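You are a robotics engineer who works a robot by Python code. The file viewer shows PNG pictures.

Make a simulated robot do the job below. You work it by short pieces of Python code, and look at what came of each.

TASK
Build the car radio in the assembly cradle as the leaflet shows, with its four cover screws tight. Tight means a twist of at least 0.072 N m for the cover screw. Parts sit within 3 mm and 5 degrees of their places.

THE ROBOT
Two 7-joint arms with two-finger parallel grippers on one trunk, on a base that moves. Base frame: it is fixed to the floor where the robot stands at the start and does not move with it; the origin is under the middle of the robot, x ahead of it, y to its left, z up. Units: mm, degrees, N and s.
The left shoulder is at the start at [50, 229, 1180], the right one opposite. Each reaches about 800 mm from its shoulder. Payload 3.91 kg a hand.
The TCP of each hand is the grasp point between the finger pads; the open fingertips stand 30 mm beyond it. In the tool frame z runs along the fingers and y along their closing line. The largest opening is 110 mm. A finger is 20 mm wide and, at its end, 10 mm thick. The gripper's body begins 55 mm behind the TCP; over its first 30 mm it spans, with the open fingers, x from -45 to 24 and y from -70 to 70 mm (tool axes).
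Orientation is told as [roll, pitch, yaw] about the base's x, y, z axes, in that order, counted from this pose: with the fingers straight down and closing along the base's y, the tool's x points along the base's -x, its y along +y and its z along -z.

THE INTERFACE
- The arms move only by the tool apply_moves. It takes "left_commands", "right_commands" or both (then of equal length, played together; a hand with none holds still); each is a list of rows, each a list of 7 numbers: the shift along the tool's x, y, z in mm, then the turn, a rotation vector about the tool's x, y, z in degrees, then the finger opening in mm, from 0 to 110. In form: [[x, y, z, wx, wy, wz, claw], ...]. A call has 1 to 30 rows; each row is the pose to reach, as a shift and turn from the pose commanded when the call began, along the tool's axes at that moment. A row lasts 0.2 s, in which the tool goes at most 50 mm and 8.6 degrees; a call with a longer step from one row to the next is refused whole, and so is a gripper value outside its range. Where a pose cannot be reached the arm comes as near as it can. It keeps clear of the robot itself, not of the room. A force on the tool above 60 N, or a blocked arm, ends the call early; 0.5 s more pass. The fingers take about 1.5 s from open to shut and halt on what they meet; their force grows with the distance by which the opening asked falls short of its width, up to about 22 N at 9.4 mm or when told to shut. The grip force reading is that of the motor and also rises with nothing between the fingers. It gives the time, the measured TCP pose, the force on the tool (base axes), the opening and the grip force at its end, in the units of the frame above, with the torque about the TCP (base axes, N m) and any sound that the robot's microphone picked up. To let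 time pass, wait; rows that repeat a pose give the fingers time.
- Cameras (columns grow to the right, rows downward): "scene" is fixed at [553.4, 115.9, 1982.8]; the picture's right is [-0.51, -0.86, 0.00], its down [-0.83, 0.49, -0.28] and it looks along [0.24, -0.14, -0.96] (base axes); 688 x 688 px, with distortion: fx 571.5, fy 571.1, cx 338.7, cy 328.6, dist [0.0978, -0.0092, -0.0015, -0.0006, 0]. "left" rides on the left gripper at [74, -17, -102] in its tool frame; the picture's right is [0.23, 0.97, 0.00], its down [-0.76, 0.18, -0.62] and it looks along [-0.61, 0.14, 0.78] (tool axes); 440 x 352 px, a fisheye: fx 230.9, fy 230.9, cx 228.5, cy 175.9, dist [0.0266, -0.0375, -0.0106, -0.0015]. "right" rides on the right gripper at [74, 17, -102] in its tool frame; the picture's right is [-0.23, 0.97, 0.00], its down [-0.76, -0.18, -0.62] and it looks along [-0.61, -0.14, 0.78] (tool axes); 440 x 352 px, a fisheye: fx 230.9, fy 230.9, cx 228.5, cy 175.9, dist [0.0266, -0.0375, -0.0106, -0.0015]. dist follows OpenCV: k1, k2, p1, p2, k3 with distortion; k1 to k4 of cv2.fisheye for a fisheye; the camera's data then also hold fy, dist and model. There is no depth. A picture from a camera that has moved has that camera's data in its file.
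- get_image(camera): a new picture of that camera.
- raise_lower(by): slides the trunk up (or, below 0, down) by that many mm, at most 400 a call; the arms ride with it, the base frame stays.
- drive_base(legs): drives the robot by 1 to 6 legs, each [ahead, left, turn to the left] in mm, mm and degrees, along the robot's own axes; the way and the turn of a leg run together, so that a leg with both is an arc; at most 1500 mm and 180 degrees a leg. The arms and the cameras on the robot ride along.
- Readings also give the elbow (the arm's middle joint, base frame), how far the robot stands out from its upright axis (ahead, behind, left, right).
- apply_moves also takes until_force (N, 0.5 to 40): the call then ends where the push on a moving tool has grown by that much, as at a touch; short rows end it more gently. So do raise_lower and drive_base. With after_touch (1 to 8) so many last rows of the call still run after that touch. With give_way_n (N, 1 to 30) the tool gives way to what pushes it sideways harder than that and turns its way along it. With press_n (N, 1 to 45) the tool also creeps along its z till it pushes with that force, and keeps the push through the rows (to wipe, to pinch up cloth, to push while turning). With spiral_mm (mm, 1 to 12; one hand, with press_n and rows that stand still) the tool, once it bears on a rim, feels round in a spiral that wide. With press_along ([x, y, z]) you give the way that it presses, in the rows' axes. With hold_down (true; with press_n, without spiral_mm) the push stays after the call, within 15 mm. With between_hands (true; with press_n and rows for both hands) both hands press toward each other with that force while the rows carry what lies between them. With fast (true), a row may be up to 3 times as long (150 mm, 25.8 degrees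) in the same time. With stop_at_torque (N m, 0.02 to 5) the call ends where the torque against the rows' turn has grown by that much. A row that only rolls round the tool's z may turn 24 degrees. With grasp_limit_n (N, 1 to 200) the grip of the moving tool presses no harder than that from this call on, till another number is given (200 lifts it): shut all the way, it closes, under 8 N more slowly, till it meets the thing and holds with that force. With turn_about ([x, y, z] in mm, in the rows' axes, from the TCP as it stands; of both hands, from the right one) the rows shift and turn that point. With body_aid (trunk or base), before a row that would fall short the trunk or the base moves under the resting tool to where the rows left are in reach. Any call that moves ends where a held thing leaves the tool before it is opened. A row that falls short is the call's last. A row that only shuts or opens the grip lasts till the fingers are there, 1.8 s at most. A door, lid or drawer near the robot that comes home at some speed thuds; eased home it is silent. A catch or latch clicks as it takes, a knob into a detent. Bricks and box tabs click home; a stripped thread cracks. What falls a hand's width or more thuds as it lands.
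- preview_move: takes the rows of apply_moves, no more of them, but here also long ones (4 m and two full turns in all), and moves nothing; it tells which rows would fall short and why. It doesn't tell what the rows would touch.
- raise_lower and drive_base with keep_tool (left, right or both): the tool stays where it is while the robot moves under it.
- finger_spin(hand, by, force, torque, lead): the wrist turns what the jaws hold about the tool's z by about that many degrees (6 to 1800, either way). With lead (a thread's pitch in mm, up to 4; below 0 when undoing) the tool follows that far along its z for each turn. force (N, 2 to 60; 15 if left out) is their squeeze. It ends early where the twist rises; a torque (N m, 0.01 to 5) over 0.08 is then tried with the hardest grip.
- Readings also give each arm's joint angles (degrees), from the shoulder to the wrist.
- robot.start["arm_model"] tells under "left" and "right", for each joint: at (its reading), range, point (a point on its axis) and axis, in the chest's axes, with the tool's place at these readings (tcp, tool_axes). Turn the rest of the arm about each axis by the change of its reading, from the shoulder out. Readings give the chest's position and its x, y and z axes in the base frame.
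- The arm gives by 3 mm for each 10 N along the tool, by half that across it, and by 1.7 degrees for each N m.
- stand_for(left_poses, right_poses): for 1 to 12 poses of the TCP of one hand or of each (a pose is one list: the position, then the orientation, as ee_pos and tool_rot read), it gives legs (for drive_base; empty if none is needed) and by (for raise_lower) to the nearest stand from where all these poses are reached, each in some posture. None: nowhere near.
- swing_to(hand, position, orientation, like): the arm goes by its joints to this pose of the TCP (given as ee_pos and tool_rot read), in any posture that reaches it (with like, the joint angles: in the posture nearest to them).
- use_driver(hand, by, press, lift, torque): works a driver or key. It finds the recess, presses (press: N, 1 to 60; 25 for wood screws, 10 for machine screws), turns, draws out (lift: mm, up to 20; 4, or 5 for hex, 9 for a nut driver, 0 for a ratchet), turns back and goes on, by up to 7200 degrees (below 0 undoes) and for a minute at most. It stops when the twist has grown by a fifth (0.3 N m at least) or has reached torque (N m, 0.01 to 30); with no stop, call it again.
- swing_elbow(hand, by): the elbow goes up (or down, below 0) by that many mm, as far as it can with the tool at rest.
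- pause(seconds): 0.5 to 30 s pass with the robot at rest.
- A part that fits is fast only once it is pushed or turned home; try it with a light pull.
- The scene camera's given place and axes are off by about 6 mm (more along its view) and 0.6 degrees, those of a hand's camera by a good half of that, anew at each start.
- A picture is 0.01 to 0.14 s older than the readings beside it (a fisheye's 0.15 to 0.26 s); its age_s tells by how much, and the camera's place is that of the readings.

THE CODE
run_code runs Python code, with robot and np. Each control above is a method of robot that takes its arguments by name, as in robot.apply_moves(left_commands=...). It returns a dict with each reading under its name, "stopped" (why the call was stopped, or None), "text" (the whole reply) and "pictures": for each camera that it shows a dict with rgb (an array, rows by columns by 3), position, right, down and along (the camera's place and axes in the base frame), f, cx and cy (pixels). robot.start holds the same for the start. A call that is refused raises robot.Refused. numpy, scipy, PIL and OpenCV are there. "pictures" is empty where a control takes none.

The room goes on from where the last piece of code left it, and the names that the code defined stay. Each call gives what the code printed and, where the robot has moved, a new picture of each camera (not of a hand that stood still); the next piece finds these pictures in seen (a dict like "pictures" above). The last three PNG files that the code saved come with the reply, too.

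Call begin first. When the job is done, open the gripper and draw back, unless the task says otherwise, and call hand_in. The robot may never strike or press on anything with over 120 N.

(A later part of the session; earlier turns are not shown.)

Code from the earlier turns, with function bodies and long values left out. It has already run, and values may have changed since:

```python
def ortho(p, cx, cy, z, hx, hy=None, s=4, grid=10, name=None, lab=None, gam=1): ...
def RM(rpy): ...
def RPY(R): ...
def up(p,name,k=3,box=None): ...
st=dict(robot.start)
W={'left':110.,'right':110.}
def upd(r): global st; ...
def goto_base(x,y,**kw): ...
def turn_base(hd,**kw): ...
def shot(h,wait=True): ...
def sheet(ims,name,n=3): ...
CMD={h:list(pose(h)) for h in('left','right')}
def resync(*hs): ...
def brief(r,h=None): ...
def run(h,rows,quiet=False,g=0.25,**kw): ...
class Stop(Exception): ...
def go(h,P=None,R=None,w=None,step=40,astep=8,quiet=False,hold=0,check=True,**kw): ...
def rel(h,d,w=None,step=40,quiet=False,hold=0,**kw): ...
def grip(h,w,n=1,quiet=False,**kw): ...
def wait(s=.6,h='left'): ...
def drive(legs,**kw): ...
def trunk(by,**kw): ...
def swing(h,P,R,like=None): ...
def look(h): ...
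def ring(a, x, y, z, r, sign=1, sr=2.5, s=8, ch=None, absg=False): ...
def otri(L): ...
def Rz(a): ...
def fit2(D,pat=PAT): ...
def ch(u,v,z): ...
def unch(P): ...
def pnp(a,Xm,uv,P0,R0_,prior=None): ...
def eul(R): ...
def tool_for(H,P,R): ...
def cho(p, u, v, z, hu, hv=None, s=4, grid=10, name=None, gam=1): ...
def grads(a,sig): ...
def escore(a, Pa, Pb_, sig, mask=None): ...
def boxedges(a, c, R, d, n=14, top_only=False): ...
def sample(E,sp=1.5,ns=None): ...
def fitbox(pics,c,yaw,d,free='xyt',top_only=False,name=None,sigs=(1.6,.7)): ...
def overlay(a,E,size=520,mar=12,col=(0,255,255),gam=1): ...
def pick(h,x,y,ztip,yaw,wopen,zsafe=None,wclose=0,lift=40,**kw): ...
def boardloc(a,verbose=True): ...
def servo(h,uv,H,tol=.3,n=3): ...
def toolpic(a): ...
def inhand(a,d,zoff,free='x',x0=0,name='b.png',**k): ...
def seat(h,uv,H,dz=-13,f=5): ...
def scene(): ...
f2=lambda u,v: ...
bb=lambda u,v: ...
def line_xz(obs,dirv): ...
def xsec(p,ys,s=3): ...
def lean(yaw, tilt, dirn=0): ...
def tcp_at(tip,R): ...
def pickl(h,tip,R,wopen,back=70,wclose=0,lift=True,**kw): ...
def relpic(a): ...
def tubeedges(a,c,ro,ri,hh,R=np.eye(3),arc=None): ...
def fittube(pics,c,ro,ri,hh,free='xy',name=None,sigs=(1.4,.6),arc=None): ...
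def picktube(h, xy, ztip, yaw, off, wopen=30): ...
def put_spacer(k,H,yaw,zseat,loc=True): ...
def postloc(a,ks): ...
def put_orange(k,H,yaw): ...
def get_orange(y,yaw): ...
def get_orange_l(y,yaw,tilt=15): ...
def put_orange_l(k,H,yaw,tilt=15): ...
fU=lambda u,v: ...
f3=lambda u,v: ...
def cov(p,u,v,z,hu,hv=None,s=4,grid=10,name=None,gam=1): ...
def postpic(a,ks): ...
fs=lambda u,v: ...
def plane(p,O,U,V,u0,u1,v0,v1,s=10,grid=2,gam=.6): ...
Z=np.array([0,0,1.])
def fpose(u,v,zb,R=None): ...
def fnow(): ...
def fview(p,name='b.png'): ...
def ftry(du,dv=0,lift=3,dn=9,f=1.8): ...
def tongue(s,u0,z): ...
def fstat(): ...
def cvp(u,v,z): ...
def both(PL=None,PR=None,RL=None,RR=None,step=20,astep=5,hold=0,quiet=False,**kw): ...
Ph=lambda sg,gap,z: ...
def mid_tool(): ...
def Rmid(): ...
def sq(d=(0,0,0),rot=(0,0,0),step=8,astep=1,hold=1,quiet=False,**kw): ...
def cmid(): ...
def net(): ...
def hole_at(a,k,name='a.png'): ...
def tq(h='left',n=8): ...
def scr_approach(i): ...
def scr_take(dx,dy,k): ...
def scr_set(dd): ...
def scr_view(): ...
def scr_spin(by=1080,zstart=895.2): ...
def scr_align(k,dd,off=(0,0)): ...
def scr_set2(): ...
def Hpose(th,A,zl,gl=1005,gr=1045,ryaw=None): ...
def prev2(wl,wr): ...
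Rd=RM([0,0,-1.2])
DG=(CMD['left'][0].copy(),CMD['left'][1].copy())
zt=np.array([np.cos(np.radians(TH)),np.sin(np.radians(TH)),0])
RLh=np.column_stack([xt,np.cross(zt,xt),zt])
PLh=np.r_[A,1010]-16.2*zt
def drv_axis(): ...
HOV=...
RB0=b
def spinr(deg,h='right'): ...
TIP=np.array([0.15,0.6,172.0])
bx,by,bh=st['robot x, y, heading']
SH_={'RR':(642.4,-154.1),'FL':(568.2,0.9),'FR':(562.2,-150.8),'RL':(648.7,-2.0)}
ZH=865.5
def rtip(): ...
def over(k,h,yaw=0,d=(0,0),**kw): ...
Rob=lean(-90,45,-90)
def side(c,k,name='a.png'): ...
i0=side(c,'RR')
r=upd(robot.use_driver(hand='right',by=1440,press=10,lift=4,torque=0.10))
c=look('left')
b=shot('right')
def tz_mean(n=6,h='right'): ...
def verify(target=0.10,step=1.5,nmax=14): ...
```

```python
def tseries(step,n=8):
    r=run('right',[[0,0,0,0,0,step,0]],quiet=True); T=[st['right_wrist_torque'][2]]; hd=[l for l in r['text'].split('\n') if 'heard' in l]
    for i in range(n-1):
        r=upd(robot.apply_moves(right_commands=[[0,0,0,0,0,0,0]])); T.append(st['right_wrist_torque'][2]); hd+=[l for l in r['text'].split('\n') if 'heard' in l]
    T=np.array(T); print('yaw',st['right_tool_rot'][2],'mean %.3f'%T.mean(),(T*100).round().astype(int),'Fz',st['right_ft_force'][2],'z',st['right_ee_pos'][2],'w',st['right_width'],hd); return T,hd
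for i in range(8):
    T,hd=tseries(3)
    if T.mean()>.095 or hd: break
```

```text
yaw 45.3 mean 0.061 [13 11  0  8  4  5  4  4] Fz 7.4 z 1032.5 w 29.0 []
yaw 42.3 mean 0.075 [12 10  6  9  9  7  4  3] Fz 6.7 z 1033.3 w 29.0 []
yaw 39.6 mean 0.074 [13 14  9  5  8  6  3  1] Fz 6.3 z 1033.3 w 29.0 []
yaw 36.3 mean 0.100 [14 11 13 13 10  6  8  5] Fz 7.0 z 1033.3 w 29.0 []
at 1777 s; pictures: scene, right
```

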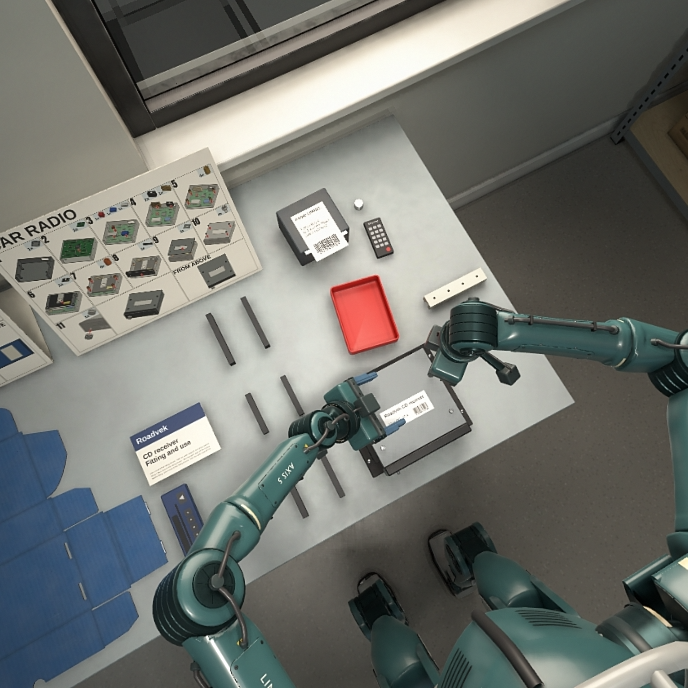

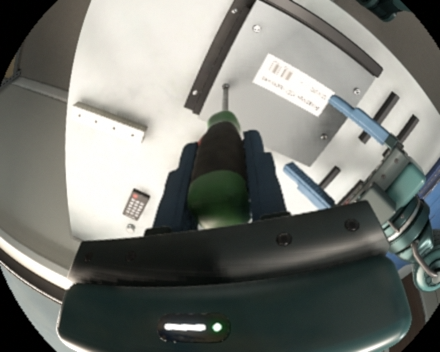

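```python
run('right',[[0,0,0,0,0,-1.5,0]],quiet=True)
r=rel('right',[0,0,12],step=1.5,until_force=5); assert not r['stopped']
rel('right',[0,0,25],step=10,quiet=True)
go('left',[575,125,925],Rob,step=25,hold=1,quiet=True)
over('FL',35,step=30,astep=6,quiet=True)
over('FL',6,d=(0.7,0),step=10,hold=2)
c=look('left'); b=shot('right')
sheet([side(c,'FL'),up(b,'a.png',11,(206,65,247,115))],'a.png',2); print(st['right_joint angles'],st['left_joint angles'])
```

```text
R p[ 642.1 -154.4 1033.8] r[-0.4 -0.3 37.9] F[ 1.3  0.1 -1.2] T[ 0.01 -0.01  0.01] w29.0 g21.9 t1779.1 | stops so far: 1 / stopped in row 7 (right hand): the force on the tool changed by as much as was asked
Traceback (most recent call last):
  File "code176", line 2, in <module>
    r=rel('right',[0,0,12],step=1.5,until_force=5); assert not r['stopped']
                                                           ^^^^^^^^^^^^^^^^
AssertionError
at 1779 s; pictures: scene
```

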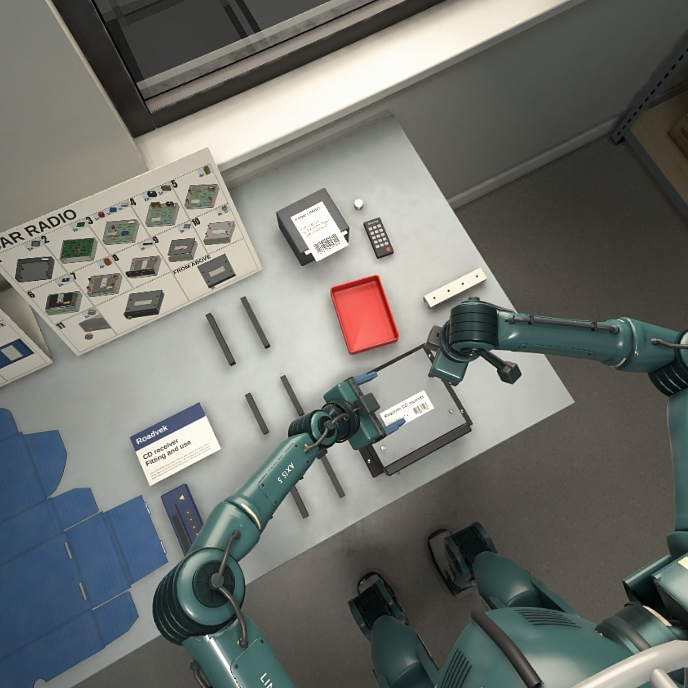

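```python
r=rel('right',[0,0,10],step=1.5,until_force=5); assert not r['stopped']
rel('right',[0,0,25],step=10,quiet=True)
go('left',[575,125,925],Rob,step=25,hold=1,quiet=True)
over('FL',35,step=30,astep=6,quiet=True)
over('FL',6,d=(0.7,0),step=10,hold=2)
c=look('left'); b=shot('right')
sheet([side(c,'FL'),up(b,'a.png',11,(206,65,247,115))],'a.png',2); print(st['right_joint angles'],st['left_joint angles'])
```

```text
R p[ 641.6 -154.  1044.1] r[-0.4 -0.3 37.9] F[ 0.   0.6 -1. ] T[0. 0. 0.] w29.0 g22.3 t1780.8 | stops so far: 1
R p[ 569.1    1.1 1043.7] r[0.  0.  0.1] F[ 0.3  0.4 -0.7] T[0.06 0.   0.01] w29.0 g22.2 t1787.7 | stops so far: 1
picture right = [-1.   -0.04  0.  ]
[80.0, 22.0, -81.7, 105.6, 82.3, -96.7, 81.7] [98.1, 39.6, -139.0, 105.8, -19.6, 16.6, 86.8]
at 1789 s; pictures: scene, right, left, a.png
```

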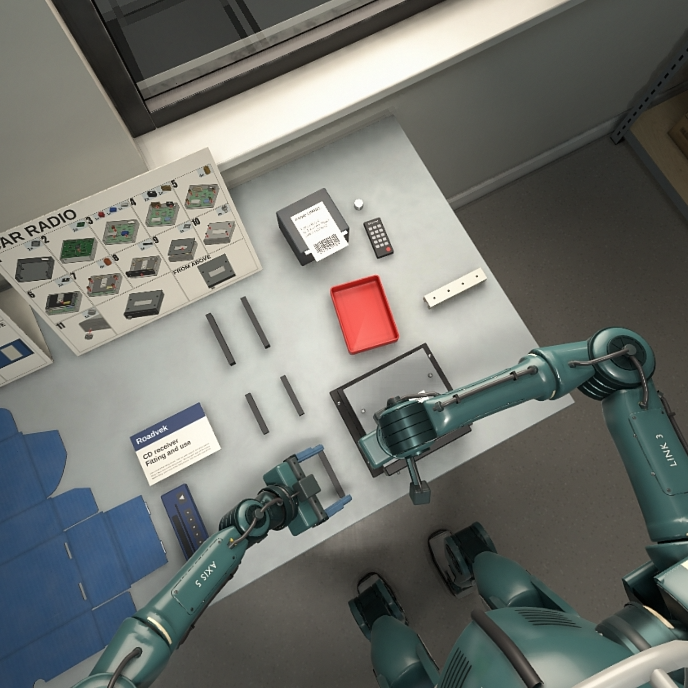

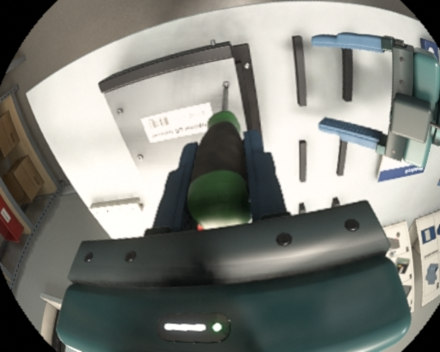

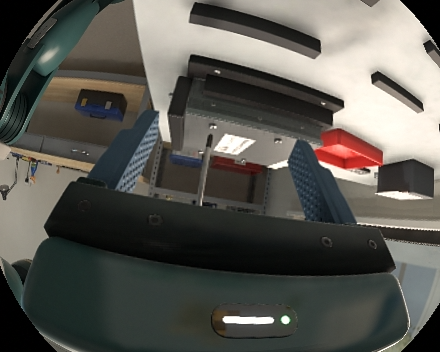

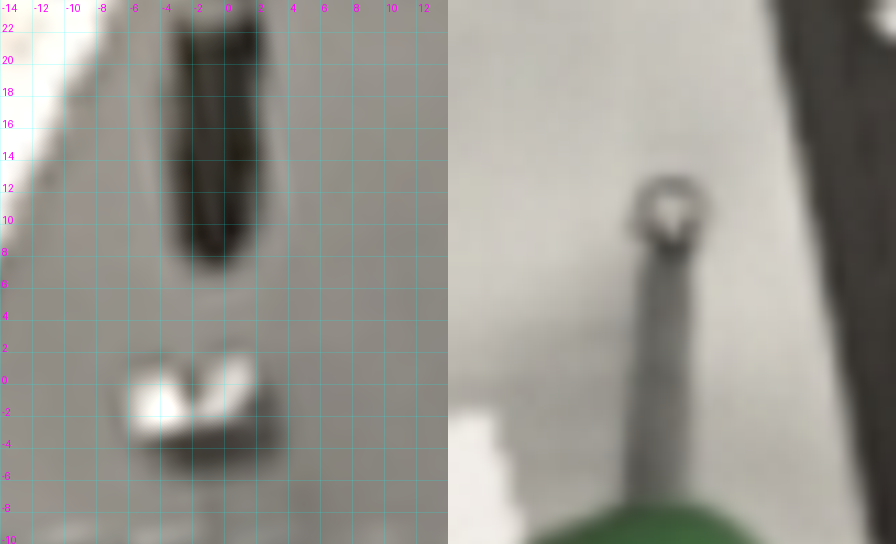

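```python
def drv(k,dx=0,dy=0,torque=0.11):
    if dx or dy: rel('right',[dx,dy,-1],step=3,hold=2,quiet=True)
    r=upd(robot.use_driver(hand='right',by=1440,press=10,lift=4,torque=torque)); resync('right'); brief(r,'right')
    c=look('left'); b=shot('right')
    sheet([side(c,k),up(b,'a.png',11,(206,65,247,115))],'a.png',2); print(rtip(),st["right_joint angles"]); return r
r=drv('FL',0.8,0)
```

```text
R p[ 570.    -0.1 1032.2] r[-0.2 -0.5 88.5] F[ 0.   0.8 -1. ] T[ 0.    0.   -0.01] w29.0 g22.2 t1831.6 | stops so far: 1 / turned: 257.0 / stopped: the twist has grown
picture right = [-1.   -0.04  0.  ]
[570.04   1.25 860.2 ] [75.5, 21.8, -79.3, 105.8, 78.2, -98.0, -7.4]
at 1833 s; pictures: scene, right, a.png
```

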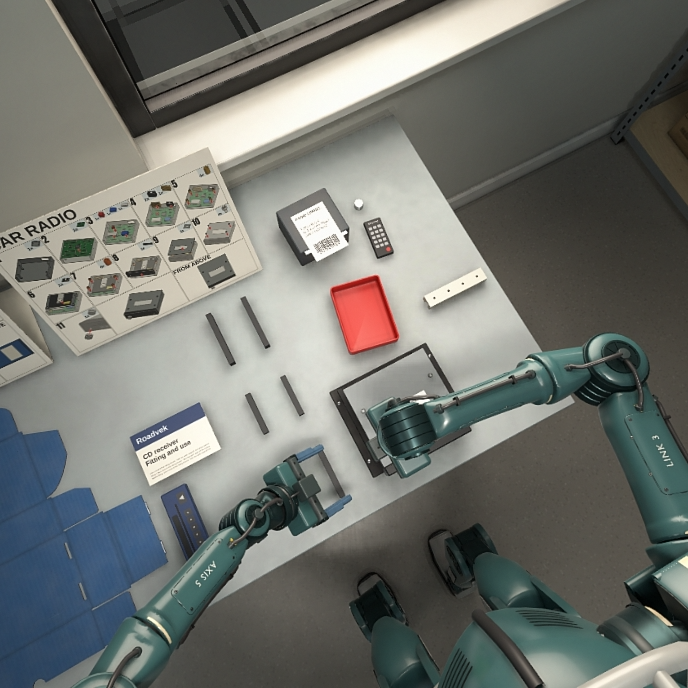

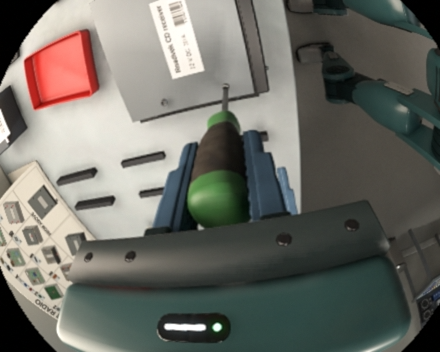

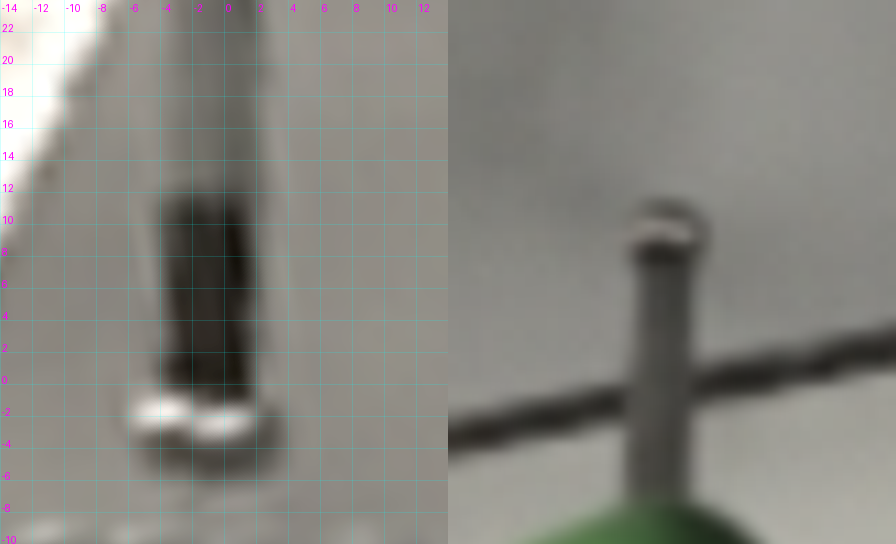

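```python
def confirm(nmax=10,lim=0.105):
    run('right',[[0,0,0,0,0,0,0]]*5,press_n=8,quiet=True); prevm=0
    for i in range(nmax):
        T,hd=tseries(3,4); m=T[:2].mean()
        if hd or (m+prevm)/2>lim or m>.15: break
        prevm=m
confirm()
```

```text
yaw 85.8 mean 0.080 [11  7  7  7] Fz 6.3 z 1032.2 w 29.0 []
yaw 82.9 mean 0.052 [8 4 3 6] Fz 6.1 z 1032.2 w 29.0 []
yaw 79.9 mean 0.062 [11  6  6  2] Fz 6.6 z 1033.0 w 29.0 []
yaw 77.0 mean 0.070 [17  3  5  3] Fz 6.6 z 1033.0 w 29.0 []
yaw 73.8 mean 0.072 [12  9  2  6] Fz 7.0 z 1032.8 w 29.0 []
yaw 70.9 mean 0.068 [11  9  4  3] Fz 6.8 z 1032.8 w 29.0 []
yaw 67.9 mean 0.078 [12  7  9  3] Fz 5.6 z 1032.8 w 29.0 []
yaw 64.9 mean 0.053 [6 3 7 5] Fz 6.3 z 1033.5 w 29.0 []
yaw 62.1 mean 0.077 [14  5  5  7] Fz 6.7 z 1033.5 w 29.0 []
yaw 58.8 mean 0.100 [12 13  8  7] Fz 7.6 z 1033.5 w 29.0 []
at 1849 s; pictures: scene, right
```

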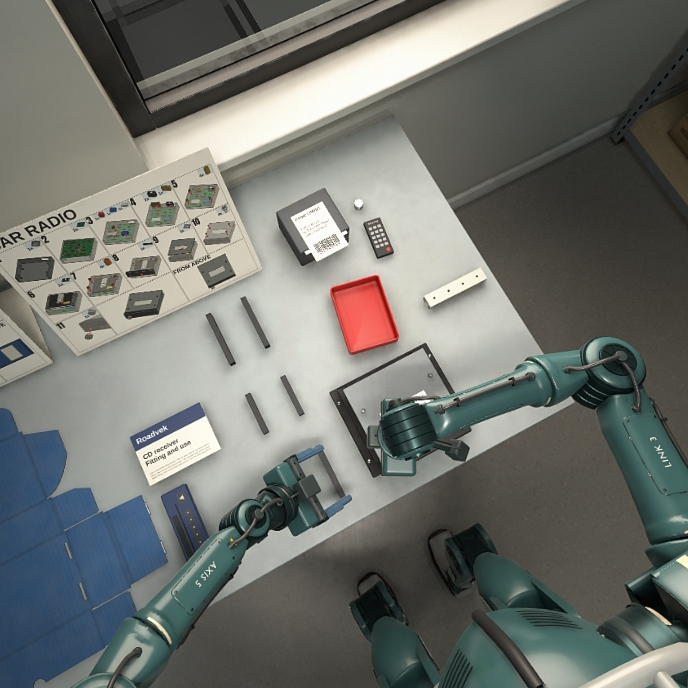

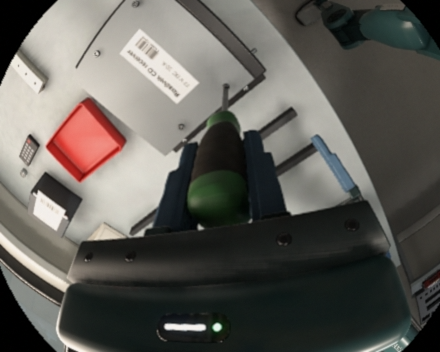

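```python
def drv_out():
    rel('right',[0,0,2.5],step=1.3,hold=1,quiet=True)
    r=rel('right',[0,0,10],step=1.5,until_force=6); assert not r['stopped']
    rel('right',[0,0,25],step=10,quiet=True)
def drv_over(k,lp):
    go('left',lp,Rob,step=25,hold=1,quiet=True)
    over(k,35,step=30,astep=6,quiet=True)
    over(k,6,d=(1.0,0),step=10,hold=2)
    c=look('left'); b=shot('right')
    sheet([side(c,k),up(b,'a.png',11,(206,65,247,115))],'a.png',2); print(st['right_joint angles'],st['left_joint angles'])
drv_out()
drv_over('RL',[650,120,925])
```

```text
R p[ 569.7   -0.7 1034.5] r[-0.1 -0.6 58.8] F[ 0.3 -0.8  0.5] T[-0.03 -0.03  0.01] w29.0 g22.0 t1850.6 | stops so far: 1 / stopped in row 4 (right hand): the force on the tool changed by as much as was asked
Traceback (most recent call last):
  File "code180", line 11, in <module>
    drv_out()
    ~~~~~~~^^
  File "code180", line 3, in drv_out
    r=rel('right',[0,0,10],step=1.5,until_force=6); assert not r['stopped']
                                                           ^^^^^^^^^^^^^^^^
AssertionError
at 1851 s; pictures: scene
```

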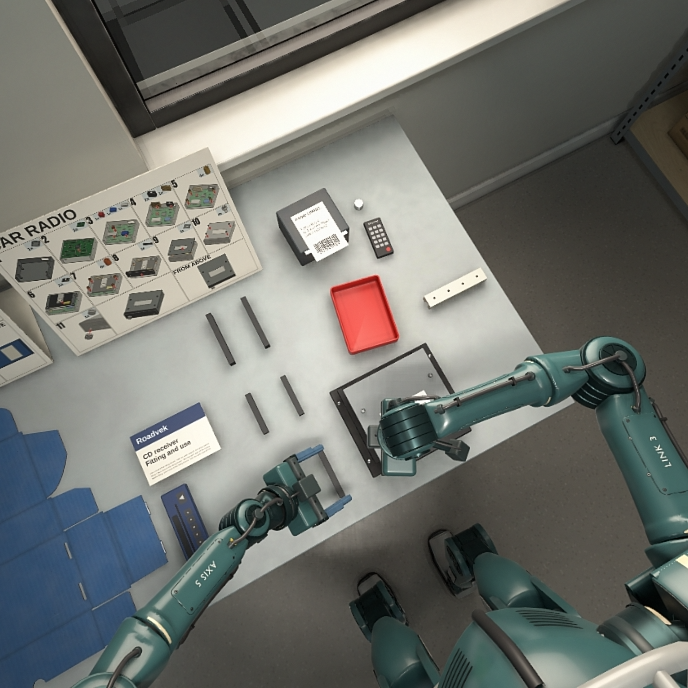

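```python
def drv_out():
    for i in range(3):
        r=rel('right',[0,0,10],step=1.5,until_force=6)
        if not r['stopped']: break
        assert st['right_ft_force'][2]>-4
    assert not r['stopped']
    rel('right',[0,0,25],step=10,quiet=True)
drv_out()
drv_over('RL',[650,120,925])
```

```text
R p[ 569.5   -0.6 1044.4] r[ 0.  -0.7 58.7] F[ 0.4  0.1 -0.7] T[ 0.01 -0.01  0.02] w29.0 g22.1 t1852.2 | stops so far: 1
R p[ 648.    -3.4 1042.1] r[ 0.  -0.1 -0.1] F[ 0.8 -0.4 -2.1] T[0.   0.   0.02] w29.0 g21.7 t1857.9 | stops so far: 1
picture right = [-1.   -0.06  0.  ]
[76.7, 17.1, -76.6, 86.8, 76.6, -98.5, 66.6] [92.5, 33.3, -132.4, 86.9, -16.5, 28.3, 85.3]
at 1859 s; pictures: scene, right, left, a.png
```

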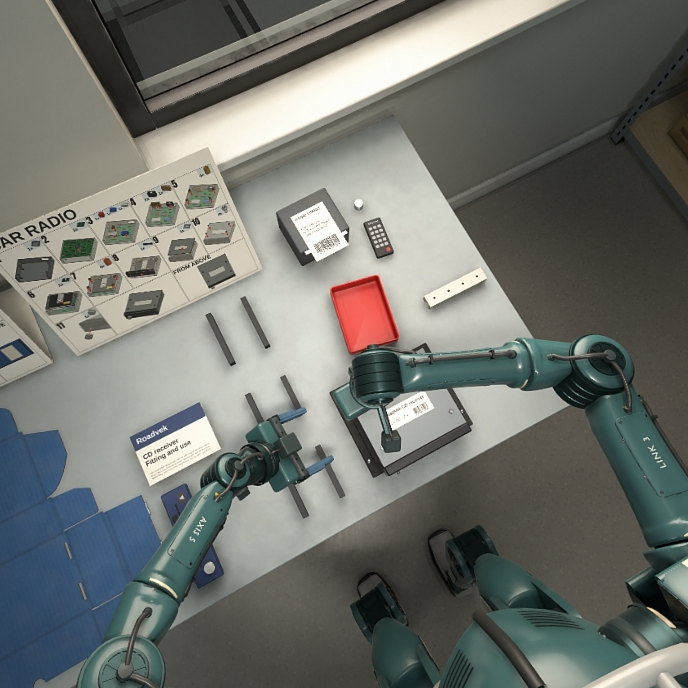

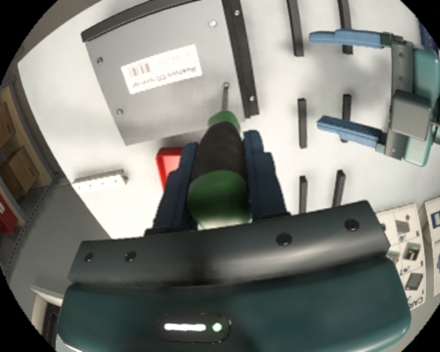

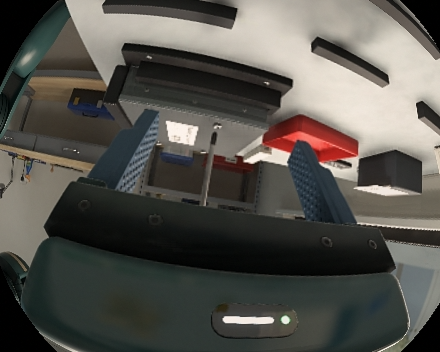

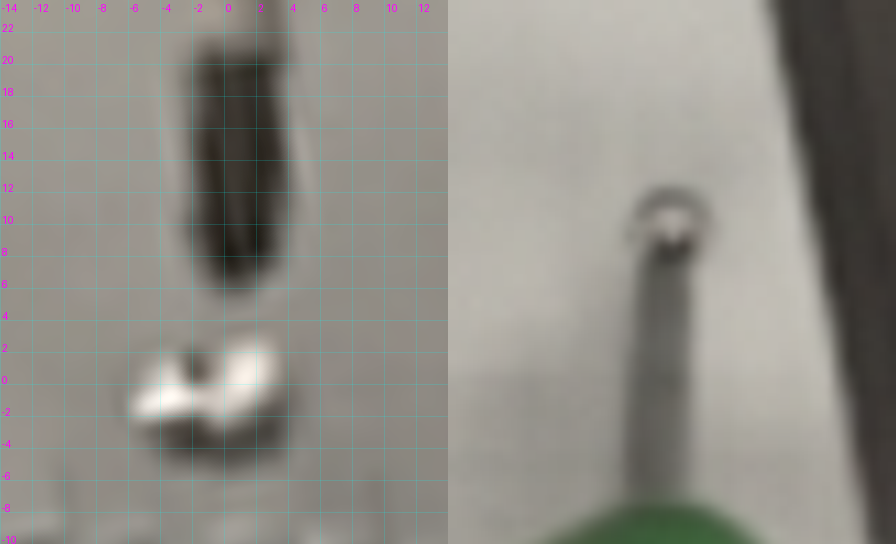

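```python
r=drv('RL',1.6,0.4,torque=0.12)
if 'twist' in (r['text'].split('stopped:')[-1]): confirm(nmax=4,lim=0.1)
```

```text
R p[ 648.9   -2.  1032.6] r[-0.2 -0.5 76.9] F[ 0.3  1.  -0.6] T[ 0.   -0.03 -0.03] w29.0 g22.5 t1902.5 | stops so far: 1 / turned: 89.0 / stopped: the twist has grown
picture right = [-1.   -0.06  0.  ]
[649.21  -0.68 860.6 ] [73.4, 16.8, -74.1, 86.8, 73.1, -99.1, -11.2]
yaw 74.0 mean 0.053 [6 5 5 5] Fz 6.8 z 1032.5 w 29.0 []
yaw 71.2 mean 0.077 [13  4  9  5] Fz 5.2 z 1032.5 w 29.0 []
yaw 68.0 mean 0.108 [10 14 11  8] Fz 4.7 z 1032.5 w 29.0 []
at 1909 s; pictures: scene, right, a.png
```

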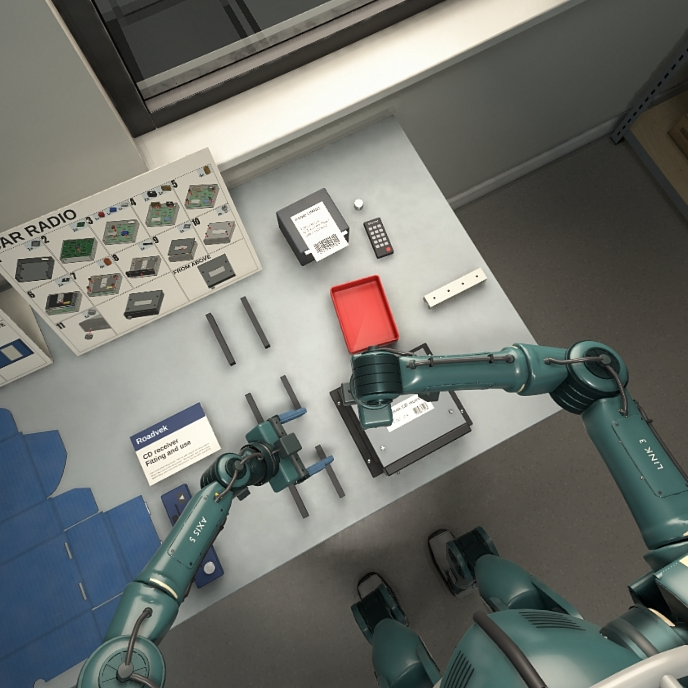

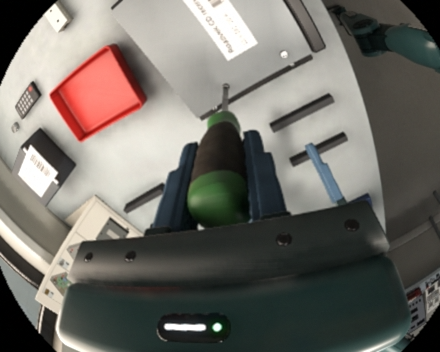

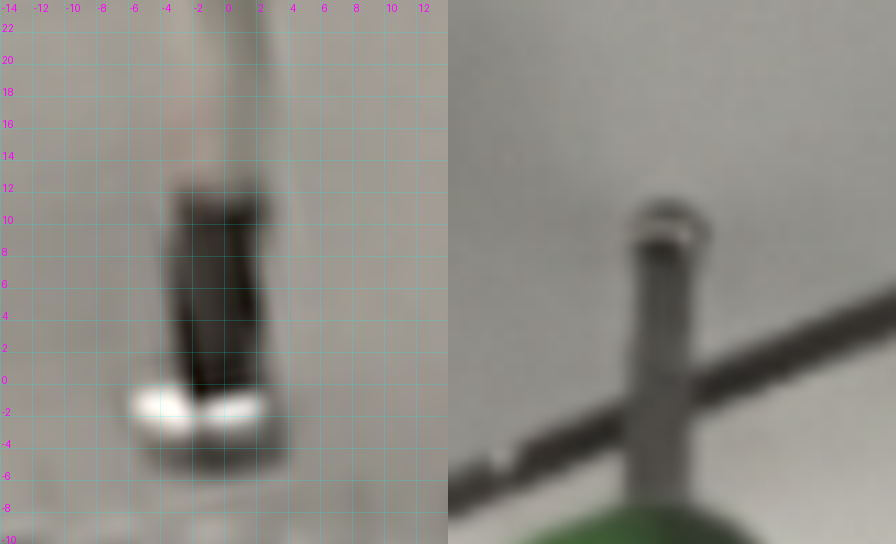

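```python
tseries(3,3); tseries(3,3)
drv_out()
over('FR',35,step=30,astep=6,quiet=True)
drv_over('FR',[570,-28,925])
```

```text
yaw 65.0 mean 0.097 [16  4  9] Fz 7.8 z 1032.3 w 29.0 []
yaw 62.1 mean 0.097 [12 11  6] Fz 6.7 z 1032.3 w 29.0 []
R p[ 649.    -3.2 1038.1] r[ 0.2 -0.4 62. ] F[ 0.6 -0.1 -0.5] T[-0.01 -0.03  0.01] w29.0 g22.2 t1913.2 | stops so far: 1
R p[ 563.1 -151.6 1044. ] r[ 0.  -0.2 -0.3] F[-0.8 -0.8 -0.5] T[-0.01 -0.01  0.01] w29.0 g22.3 t1920.2 | stops so far: 1
picture right = [-1.   -0.03  0.  ]
[72.2, 49.0, -73.5, 118.0, 80.8, -97.8, 66.2] [95.4, 12.8, -135.5, 98.2, -11.6, 4.2, 96.9]
at 1921 s; pictures: scene, right, left, a.png
```

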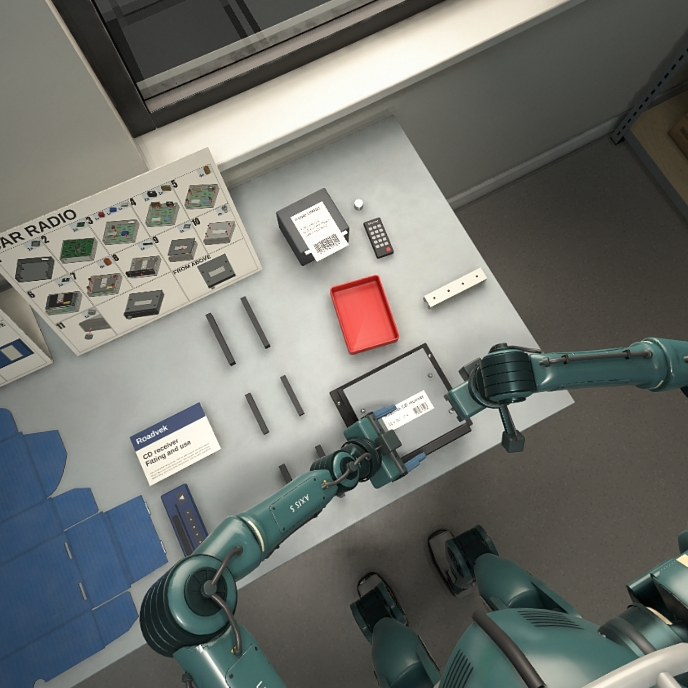

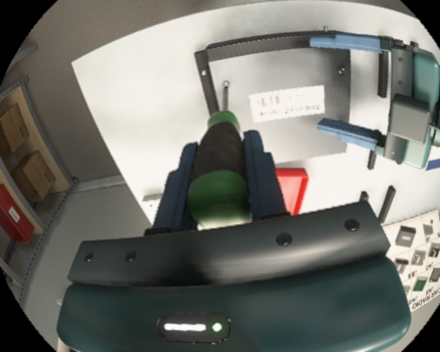

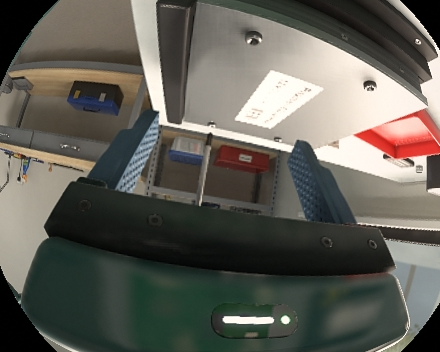

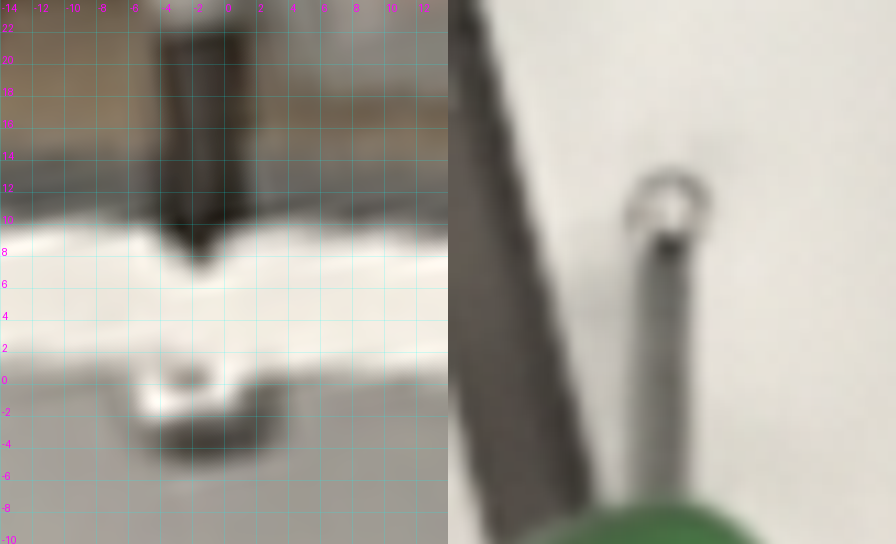

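```python
r=drv('FR',0,0,torque=0.12)
if 'twist' in (r['text'].split('stopped:')[-1]):
    confirm(nmax=4,lim=0.1); tseries(3,3); tseries(3,3)
```

```text
R p[ 561.7 -150.6 1034. ] r[  0.   -0.1 166.2] F[0.9 0.3 0.7] T[-0.01 -0.02 -0.09] w29.0 g22.5 t1960.5 | stops so far: 1 / turned: 261.0 / stopped: the twist has grown
picture right = [-1.   -0.03  0.  ]
[ 561.41 -151.15  862.  ] [71.2, 48.9, -75.3, 117.6, 79.4, -95.9, -100.1]
yaw 163.4 mean 0.020 [2 4 0 2] Fz 6.0 z 1033.9 w 29.0 []
yaw 160.4 mean 0.028 [5 2 2 2] Fz 6.8 z 1033.5 w 29.0 []
yaw 157.4 mean 0.040 [0 5 6 5] Fz 6.5 z 1033.5 w 29.0 []
yaw 154.6 mean 0.070 [14  3  7  4] Fz 6.2 z 1033.5 w 29.0 []
yaw 151.0 mean 0.090 [11  9  7] Fz 6.1 z 1032.8 w 29.0 []
yaw 148.5 mean 0.087 [9 9 8] Fz 6.4 z 1032.8 w 29.0 []
at 1971 s; pictures: scene, right, a.png
```

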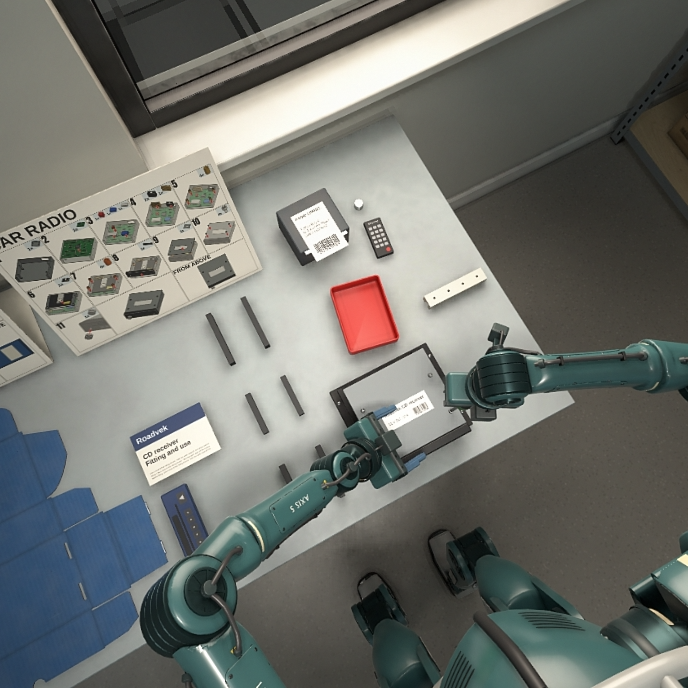

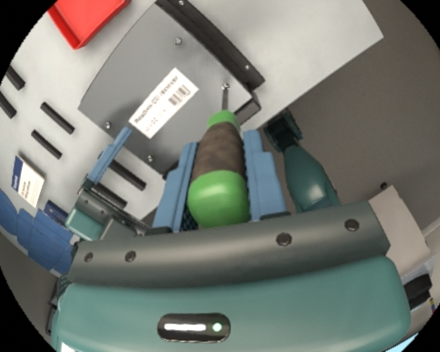

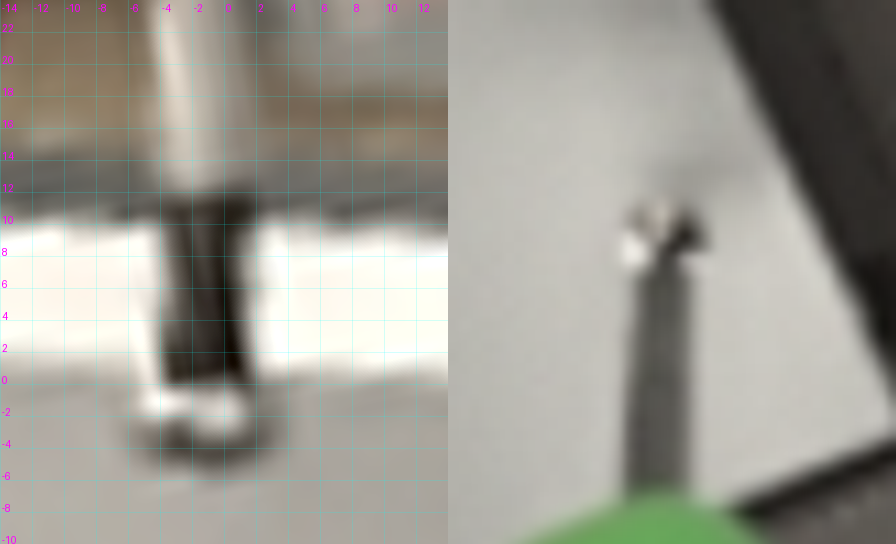

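```python
for i in range(4):
    T,hd=tseries(3,3)
    if hd or T[:2].mean()>.14: break
```

```text
yaw 145.6 mean 0.110 [12 14  7] Fz 6.1 z 1032.8 w 29.0 []
yaw 142.3 mean 0.113 [13  9 12] Fz 6.8 z 1033.4 w 29.0 []
yaw 139.3 mean 0.120 [17 12  7] Fz 5.9 z 1033.8 w 29.0 []
at 1974 s; pictures: scene, right
```

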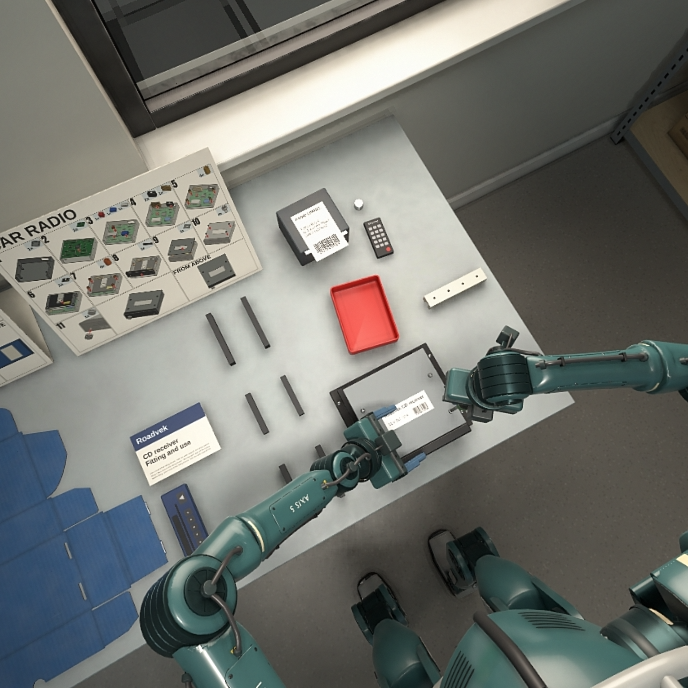

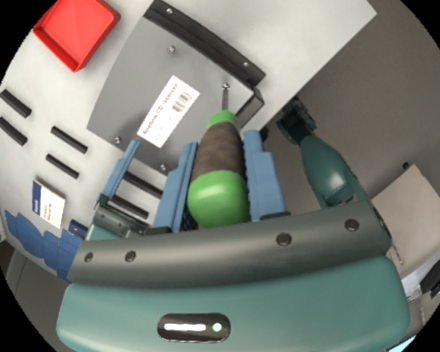

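```python
drv_out()
go('left',[590,130,1000],lean(-70,60,-70),step=25,astep=6,quiet=True)
rel('right',[0,0,40],step=15,quiet=True)
go('right',[622,10,1110],[0,0,30],step=25,astep=7,quiet=True)
goto_base(172,-255)
PRh,RRh=HOV['R']; print(PRh,RPY(RRh))
go('right',PRh,RRh,step=15,hold=1)
go('left',PLh-zt*110,RLh,w=56,step=20,astep=5,quiet=True)
go('left',PLh-zt*50,RLh,step=10,hold=2)
c=look('left'); b=shot('right')
ortho(toolpic(c),-20,0,-66.3,65,30,s=6,grid=5,lab=10,gam=.8,name='b.png')
sheet([up(RB0,'a.png',4,(150,40,340,230)),up(b,'a.png',4,(150,40,340,230))],'a.png',2)
```

```text
R p[ 562.8 -150.5 1033.9] r[  0.1  -0.1 139.3] F[-0.8  0.4 -1.5] T[0.02 0.01 0.08] w29.0 g21.8 t1976.0 | stops so far: 1 / stopped in row 6 (right hand): the force on the tool changed by as much as was asked
R p[ 562.9 -150.5 1033.9] r[  0.2  -0.3 139.1] F[0.1 0.2 0. ] T[0.02 0.02 0.07] w29.0 g21.7 t1977.1 | stops so far: 1 / stopped in row 3 (right hand): the force on the tool changed by as much as was asked
R p[ 563.4 -150.6 1043.2] r[  0.1  -0.2 139. ] F[-0.4 -1.  -0.9] T[-0.03  0.    0.01] w29.0 g21.2 t1979.0 | stops so far: 1
base [170.6, -258.9, -0.7] L [587.8, -166.6, 1000.1] R [620.7, -287.6, 1109.4] 
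[ 623.49 -285.13 1030.07] [-0.09  0.2  30.24]
R p[ 623.7 -287.8 1029.4] r[ 0.2  0.  30.3] F[ 0.3  0.4 -1.1] T[ 0.   -0.01  0.02] w29.0 g21.7 t1992.4 | stops so far: 1
L p[ 589.5 -228.  1009.7] r[-123.   -89.8   63. ] F[0.1 0.7 0.5] T[ 0.01  0.01 -0.02] w55.8 g0.1 t1996.6 | stops so far: 1
at 1998 s; pictures: scene, right, left, b.png, a.png
```

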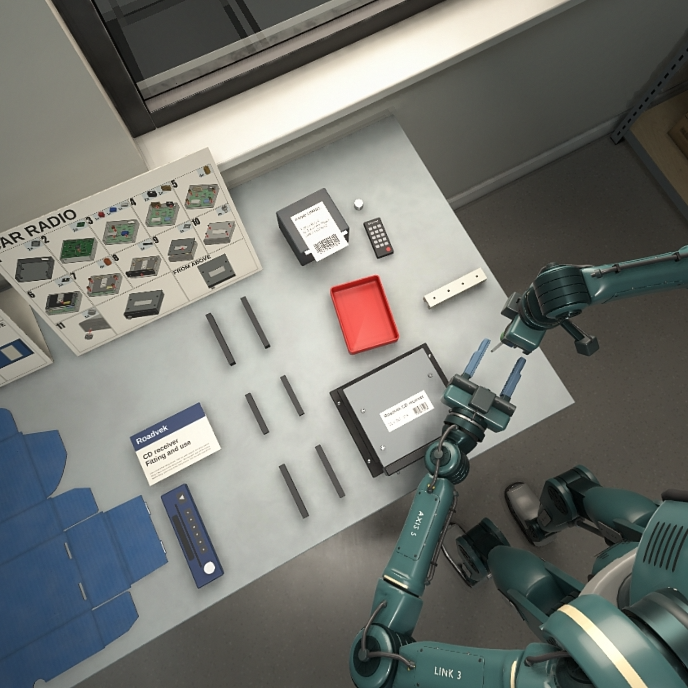

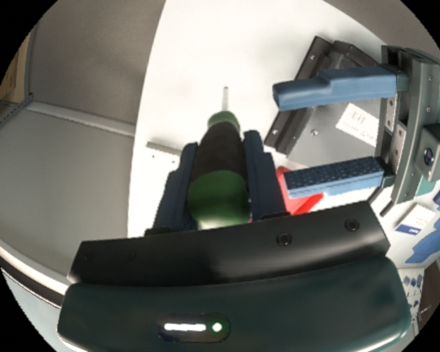

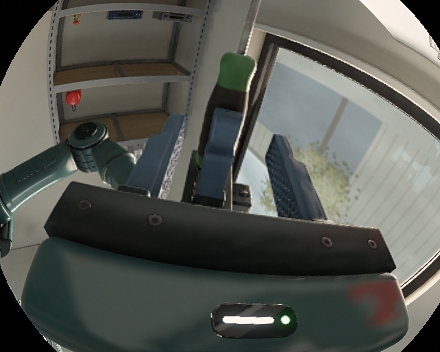

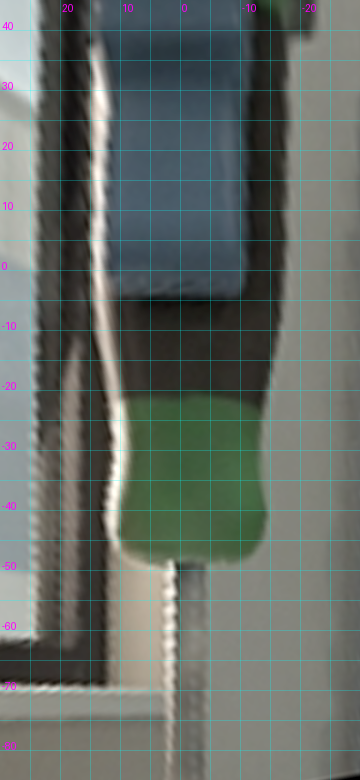

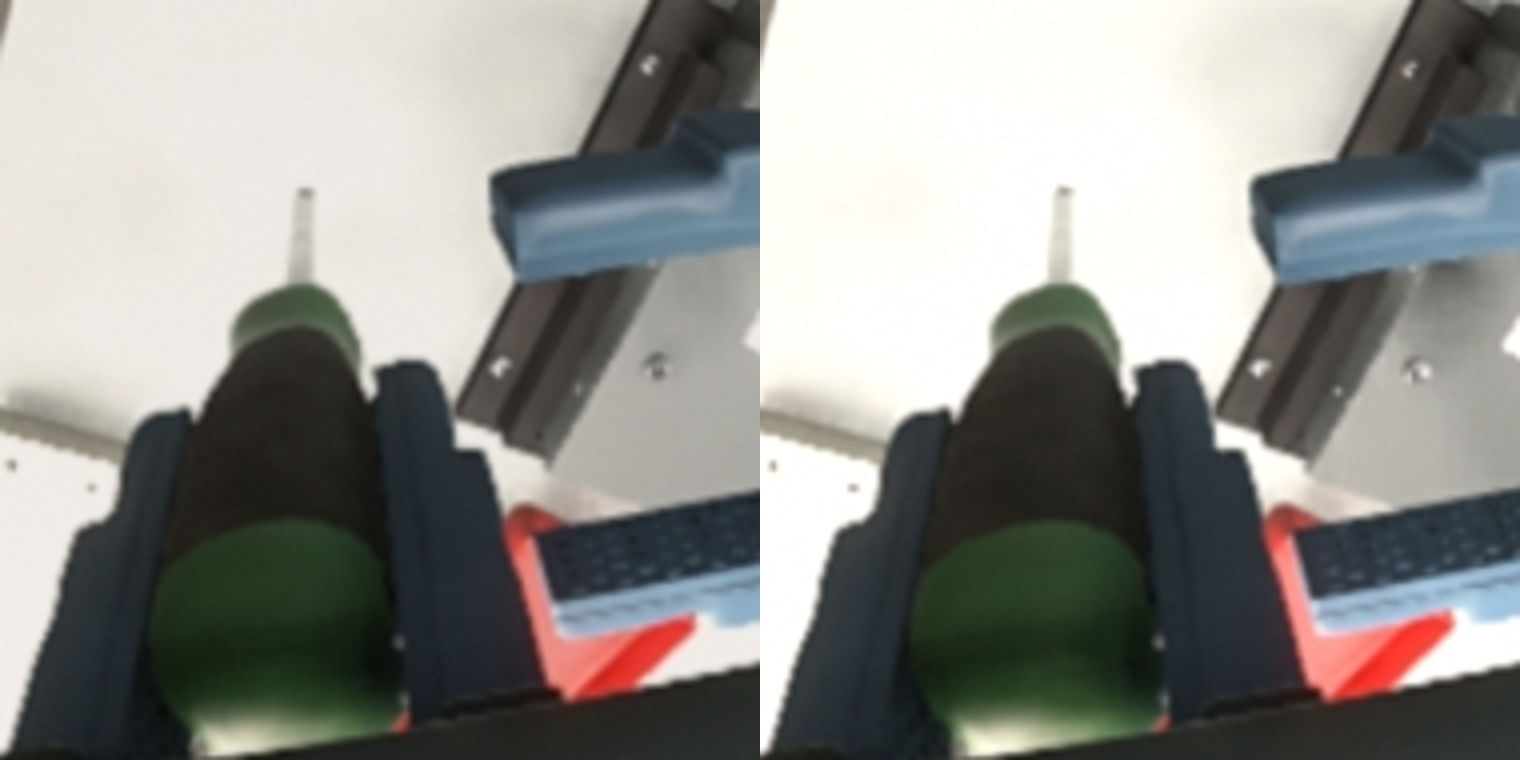

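```python
rel('left',-1.7*RLh[:,1]+[0,0,3],step=3,quiet=True)
r=rel('left',zt*50,step=3,until_force=3); assert not r['stopped']
run('left',[[0,0,0,0,0,0,w] for w in (50,45,41,37.5)],g=0,quiet=True)
grip('left',0,3); assert 28<st['left_width']<35
run('right',[[0,0,0,0,0,0,w] for w in (33,38,44,50,50)],g=0,quiet=True); W['right']=50
r=rel('right',[0,0,80],step=4,until_force=3); assert not r['stopped']
rel('right',[0,0,25],step=15,quiet=True)
c=look('left'); b=shot('right'); brief(None)
ortho(toolpic(c),-20,0,-16.5,65,30,s=6,grid=5,lab=10,gam=.8,name='b.png')
```

```text
L p[ 613.2 -270.4 1013.3] r[-126.6  -89.7   66.5] F[0.6 0.3 0.4] T[0.01 0.   0.  ] w55.8 g0.2 t2002.0 | stops so far: 1
L p[ 613.2 -270.7 1013.7] r[-118.3  -89.8   58.3] F[-1.2 -0.5  0. ] T[0.02 0.01 0.01] w32.8 g22.3 t2004.4 | stops so far: 1
R p[ 621.8 -285.4 1110.9] r[ 0.1  0.1 30.3] F[ 0.  -0.6 -0.7] T[-0.02  0.02 -0.02] w50.3 g0.1 t2010.7 | stops so far: 1
L p[ 613.4 -270.5 1013.6] r[-110.4  -89.9   50.2] F[-1.  0.  0.] T[0.   0.01 0.01] w32.8 g21.5 R p[ 623.3 -284.4 1135.6] r[ 0.1  0.  30.3] F[ 0.   0.5 -0.4] T[ 0.01 -0.01 -0.05] w50.3 g0.0 t2012.5
at 2013 s; pictures: scene, right, left, b.png
```

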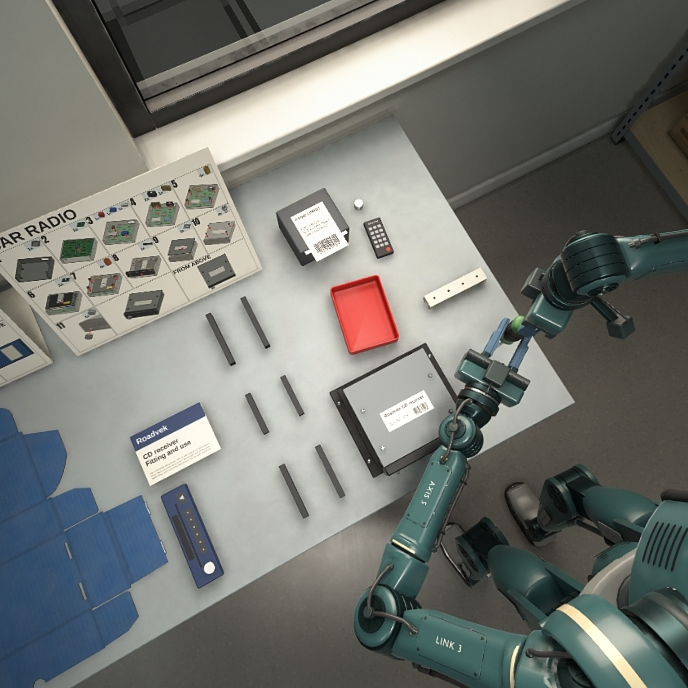

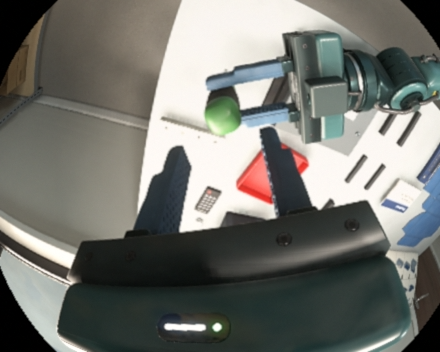

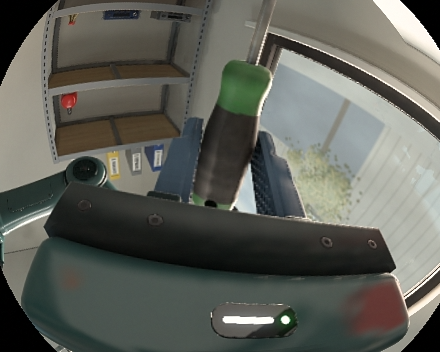

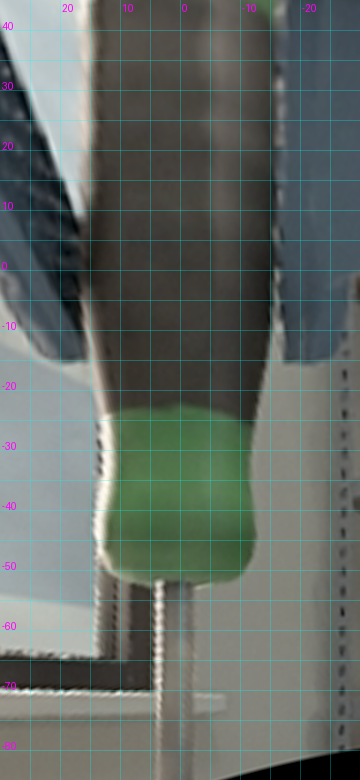

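```python
bx,by,bh=st['robot x, y, heading']
go('right',[bx+400,by-200,1140],[0,0,15],step=30,quiet=True)
go('right',[bx+330,by-270,1120],[0,0,0],step=30,quiet=True)
rel('left',[0,0,60],step=15,quiet=True)
go('left',[bx+370,by+390,1100],Rd,step=20,astep=5,quiet=True)
print(st['left_joint angles'],st['left_elbow'],st['chest position'])
trunk(-100)
goto_base(160,-720)
if abs(st['robot x, y, heading'][2])>.9: turn_base(0)
goto_base(660,-720)
print(st['left_joint angles'],st['left_elbow'],st['chest position'])
go('left',DG[0]+[0,0,40],DG[1],step=20,hold=1)
print(st['left_joint angles'],st['left_elbow'])
c=look('left'); ortho(toolpic(c),-20,0,-16.5,65,30,s=6,grid=5,lab=10,gam=.8,name='b.png')
```

```text
[88.1, 83.8, -82.0, 116.0, 92.2, -95.8, 31.8] [281.2, 272.8, 1263.3] [168.4, -259.3, 1260.5]
L p[ 540.1  130.3 1000.4] r[ 0.3  0.  -1.2] F[ 0.7  0.2 -0.4] T[ 0.   -0.01  0.  ] w31.9 g21.8 R p[ 501.2 -528.4 1022.1] r[ 0.  -0.1  0. ] F[ 0.3 -0.1  0.2] T[ 0.    0.   -0.01] w50.3 g0.1 t2023.9 | stops so far: 1
chest [167.6, -260.2, 1159.5] [413.0, 295.0, 596.0, 577.0]
base [159.3, -721.5, -0.5] L [529.4, -335.0, 1000.3] R [489.3, -994.4, 1020.6] 
base [656.1, -722.5, -0.8] L [1029.1, -335.4, 1000.6] R [989.7, -994.4, 1019.8] 
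[90.9, 83.9, -85.1, 116.0, 92.4, -95.4, 31.7] [767.5, -191.9, 1161.1] [657.6, -724.2, 1160.4]
L p[1020.2 -328.   872.1] r[-0.1  0.3 -1.2] F[ 0.1  0.  -1.2] T[ 0.01 -0.06 -0.02] w31.9 g21.9 t2033.9 | stops so far: 1
[75.6, 83.9, -93.4, 114.0, 81.4, -74.6, 30.9] [766.8, -189.7, 1147.2]
at 2034 s; pictures: scene, right, left, b.png
```

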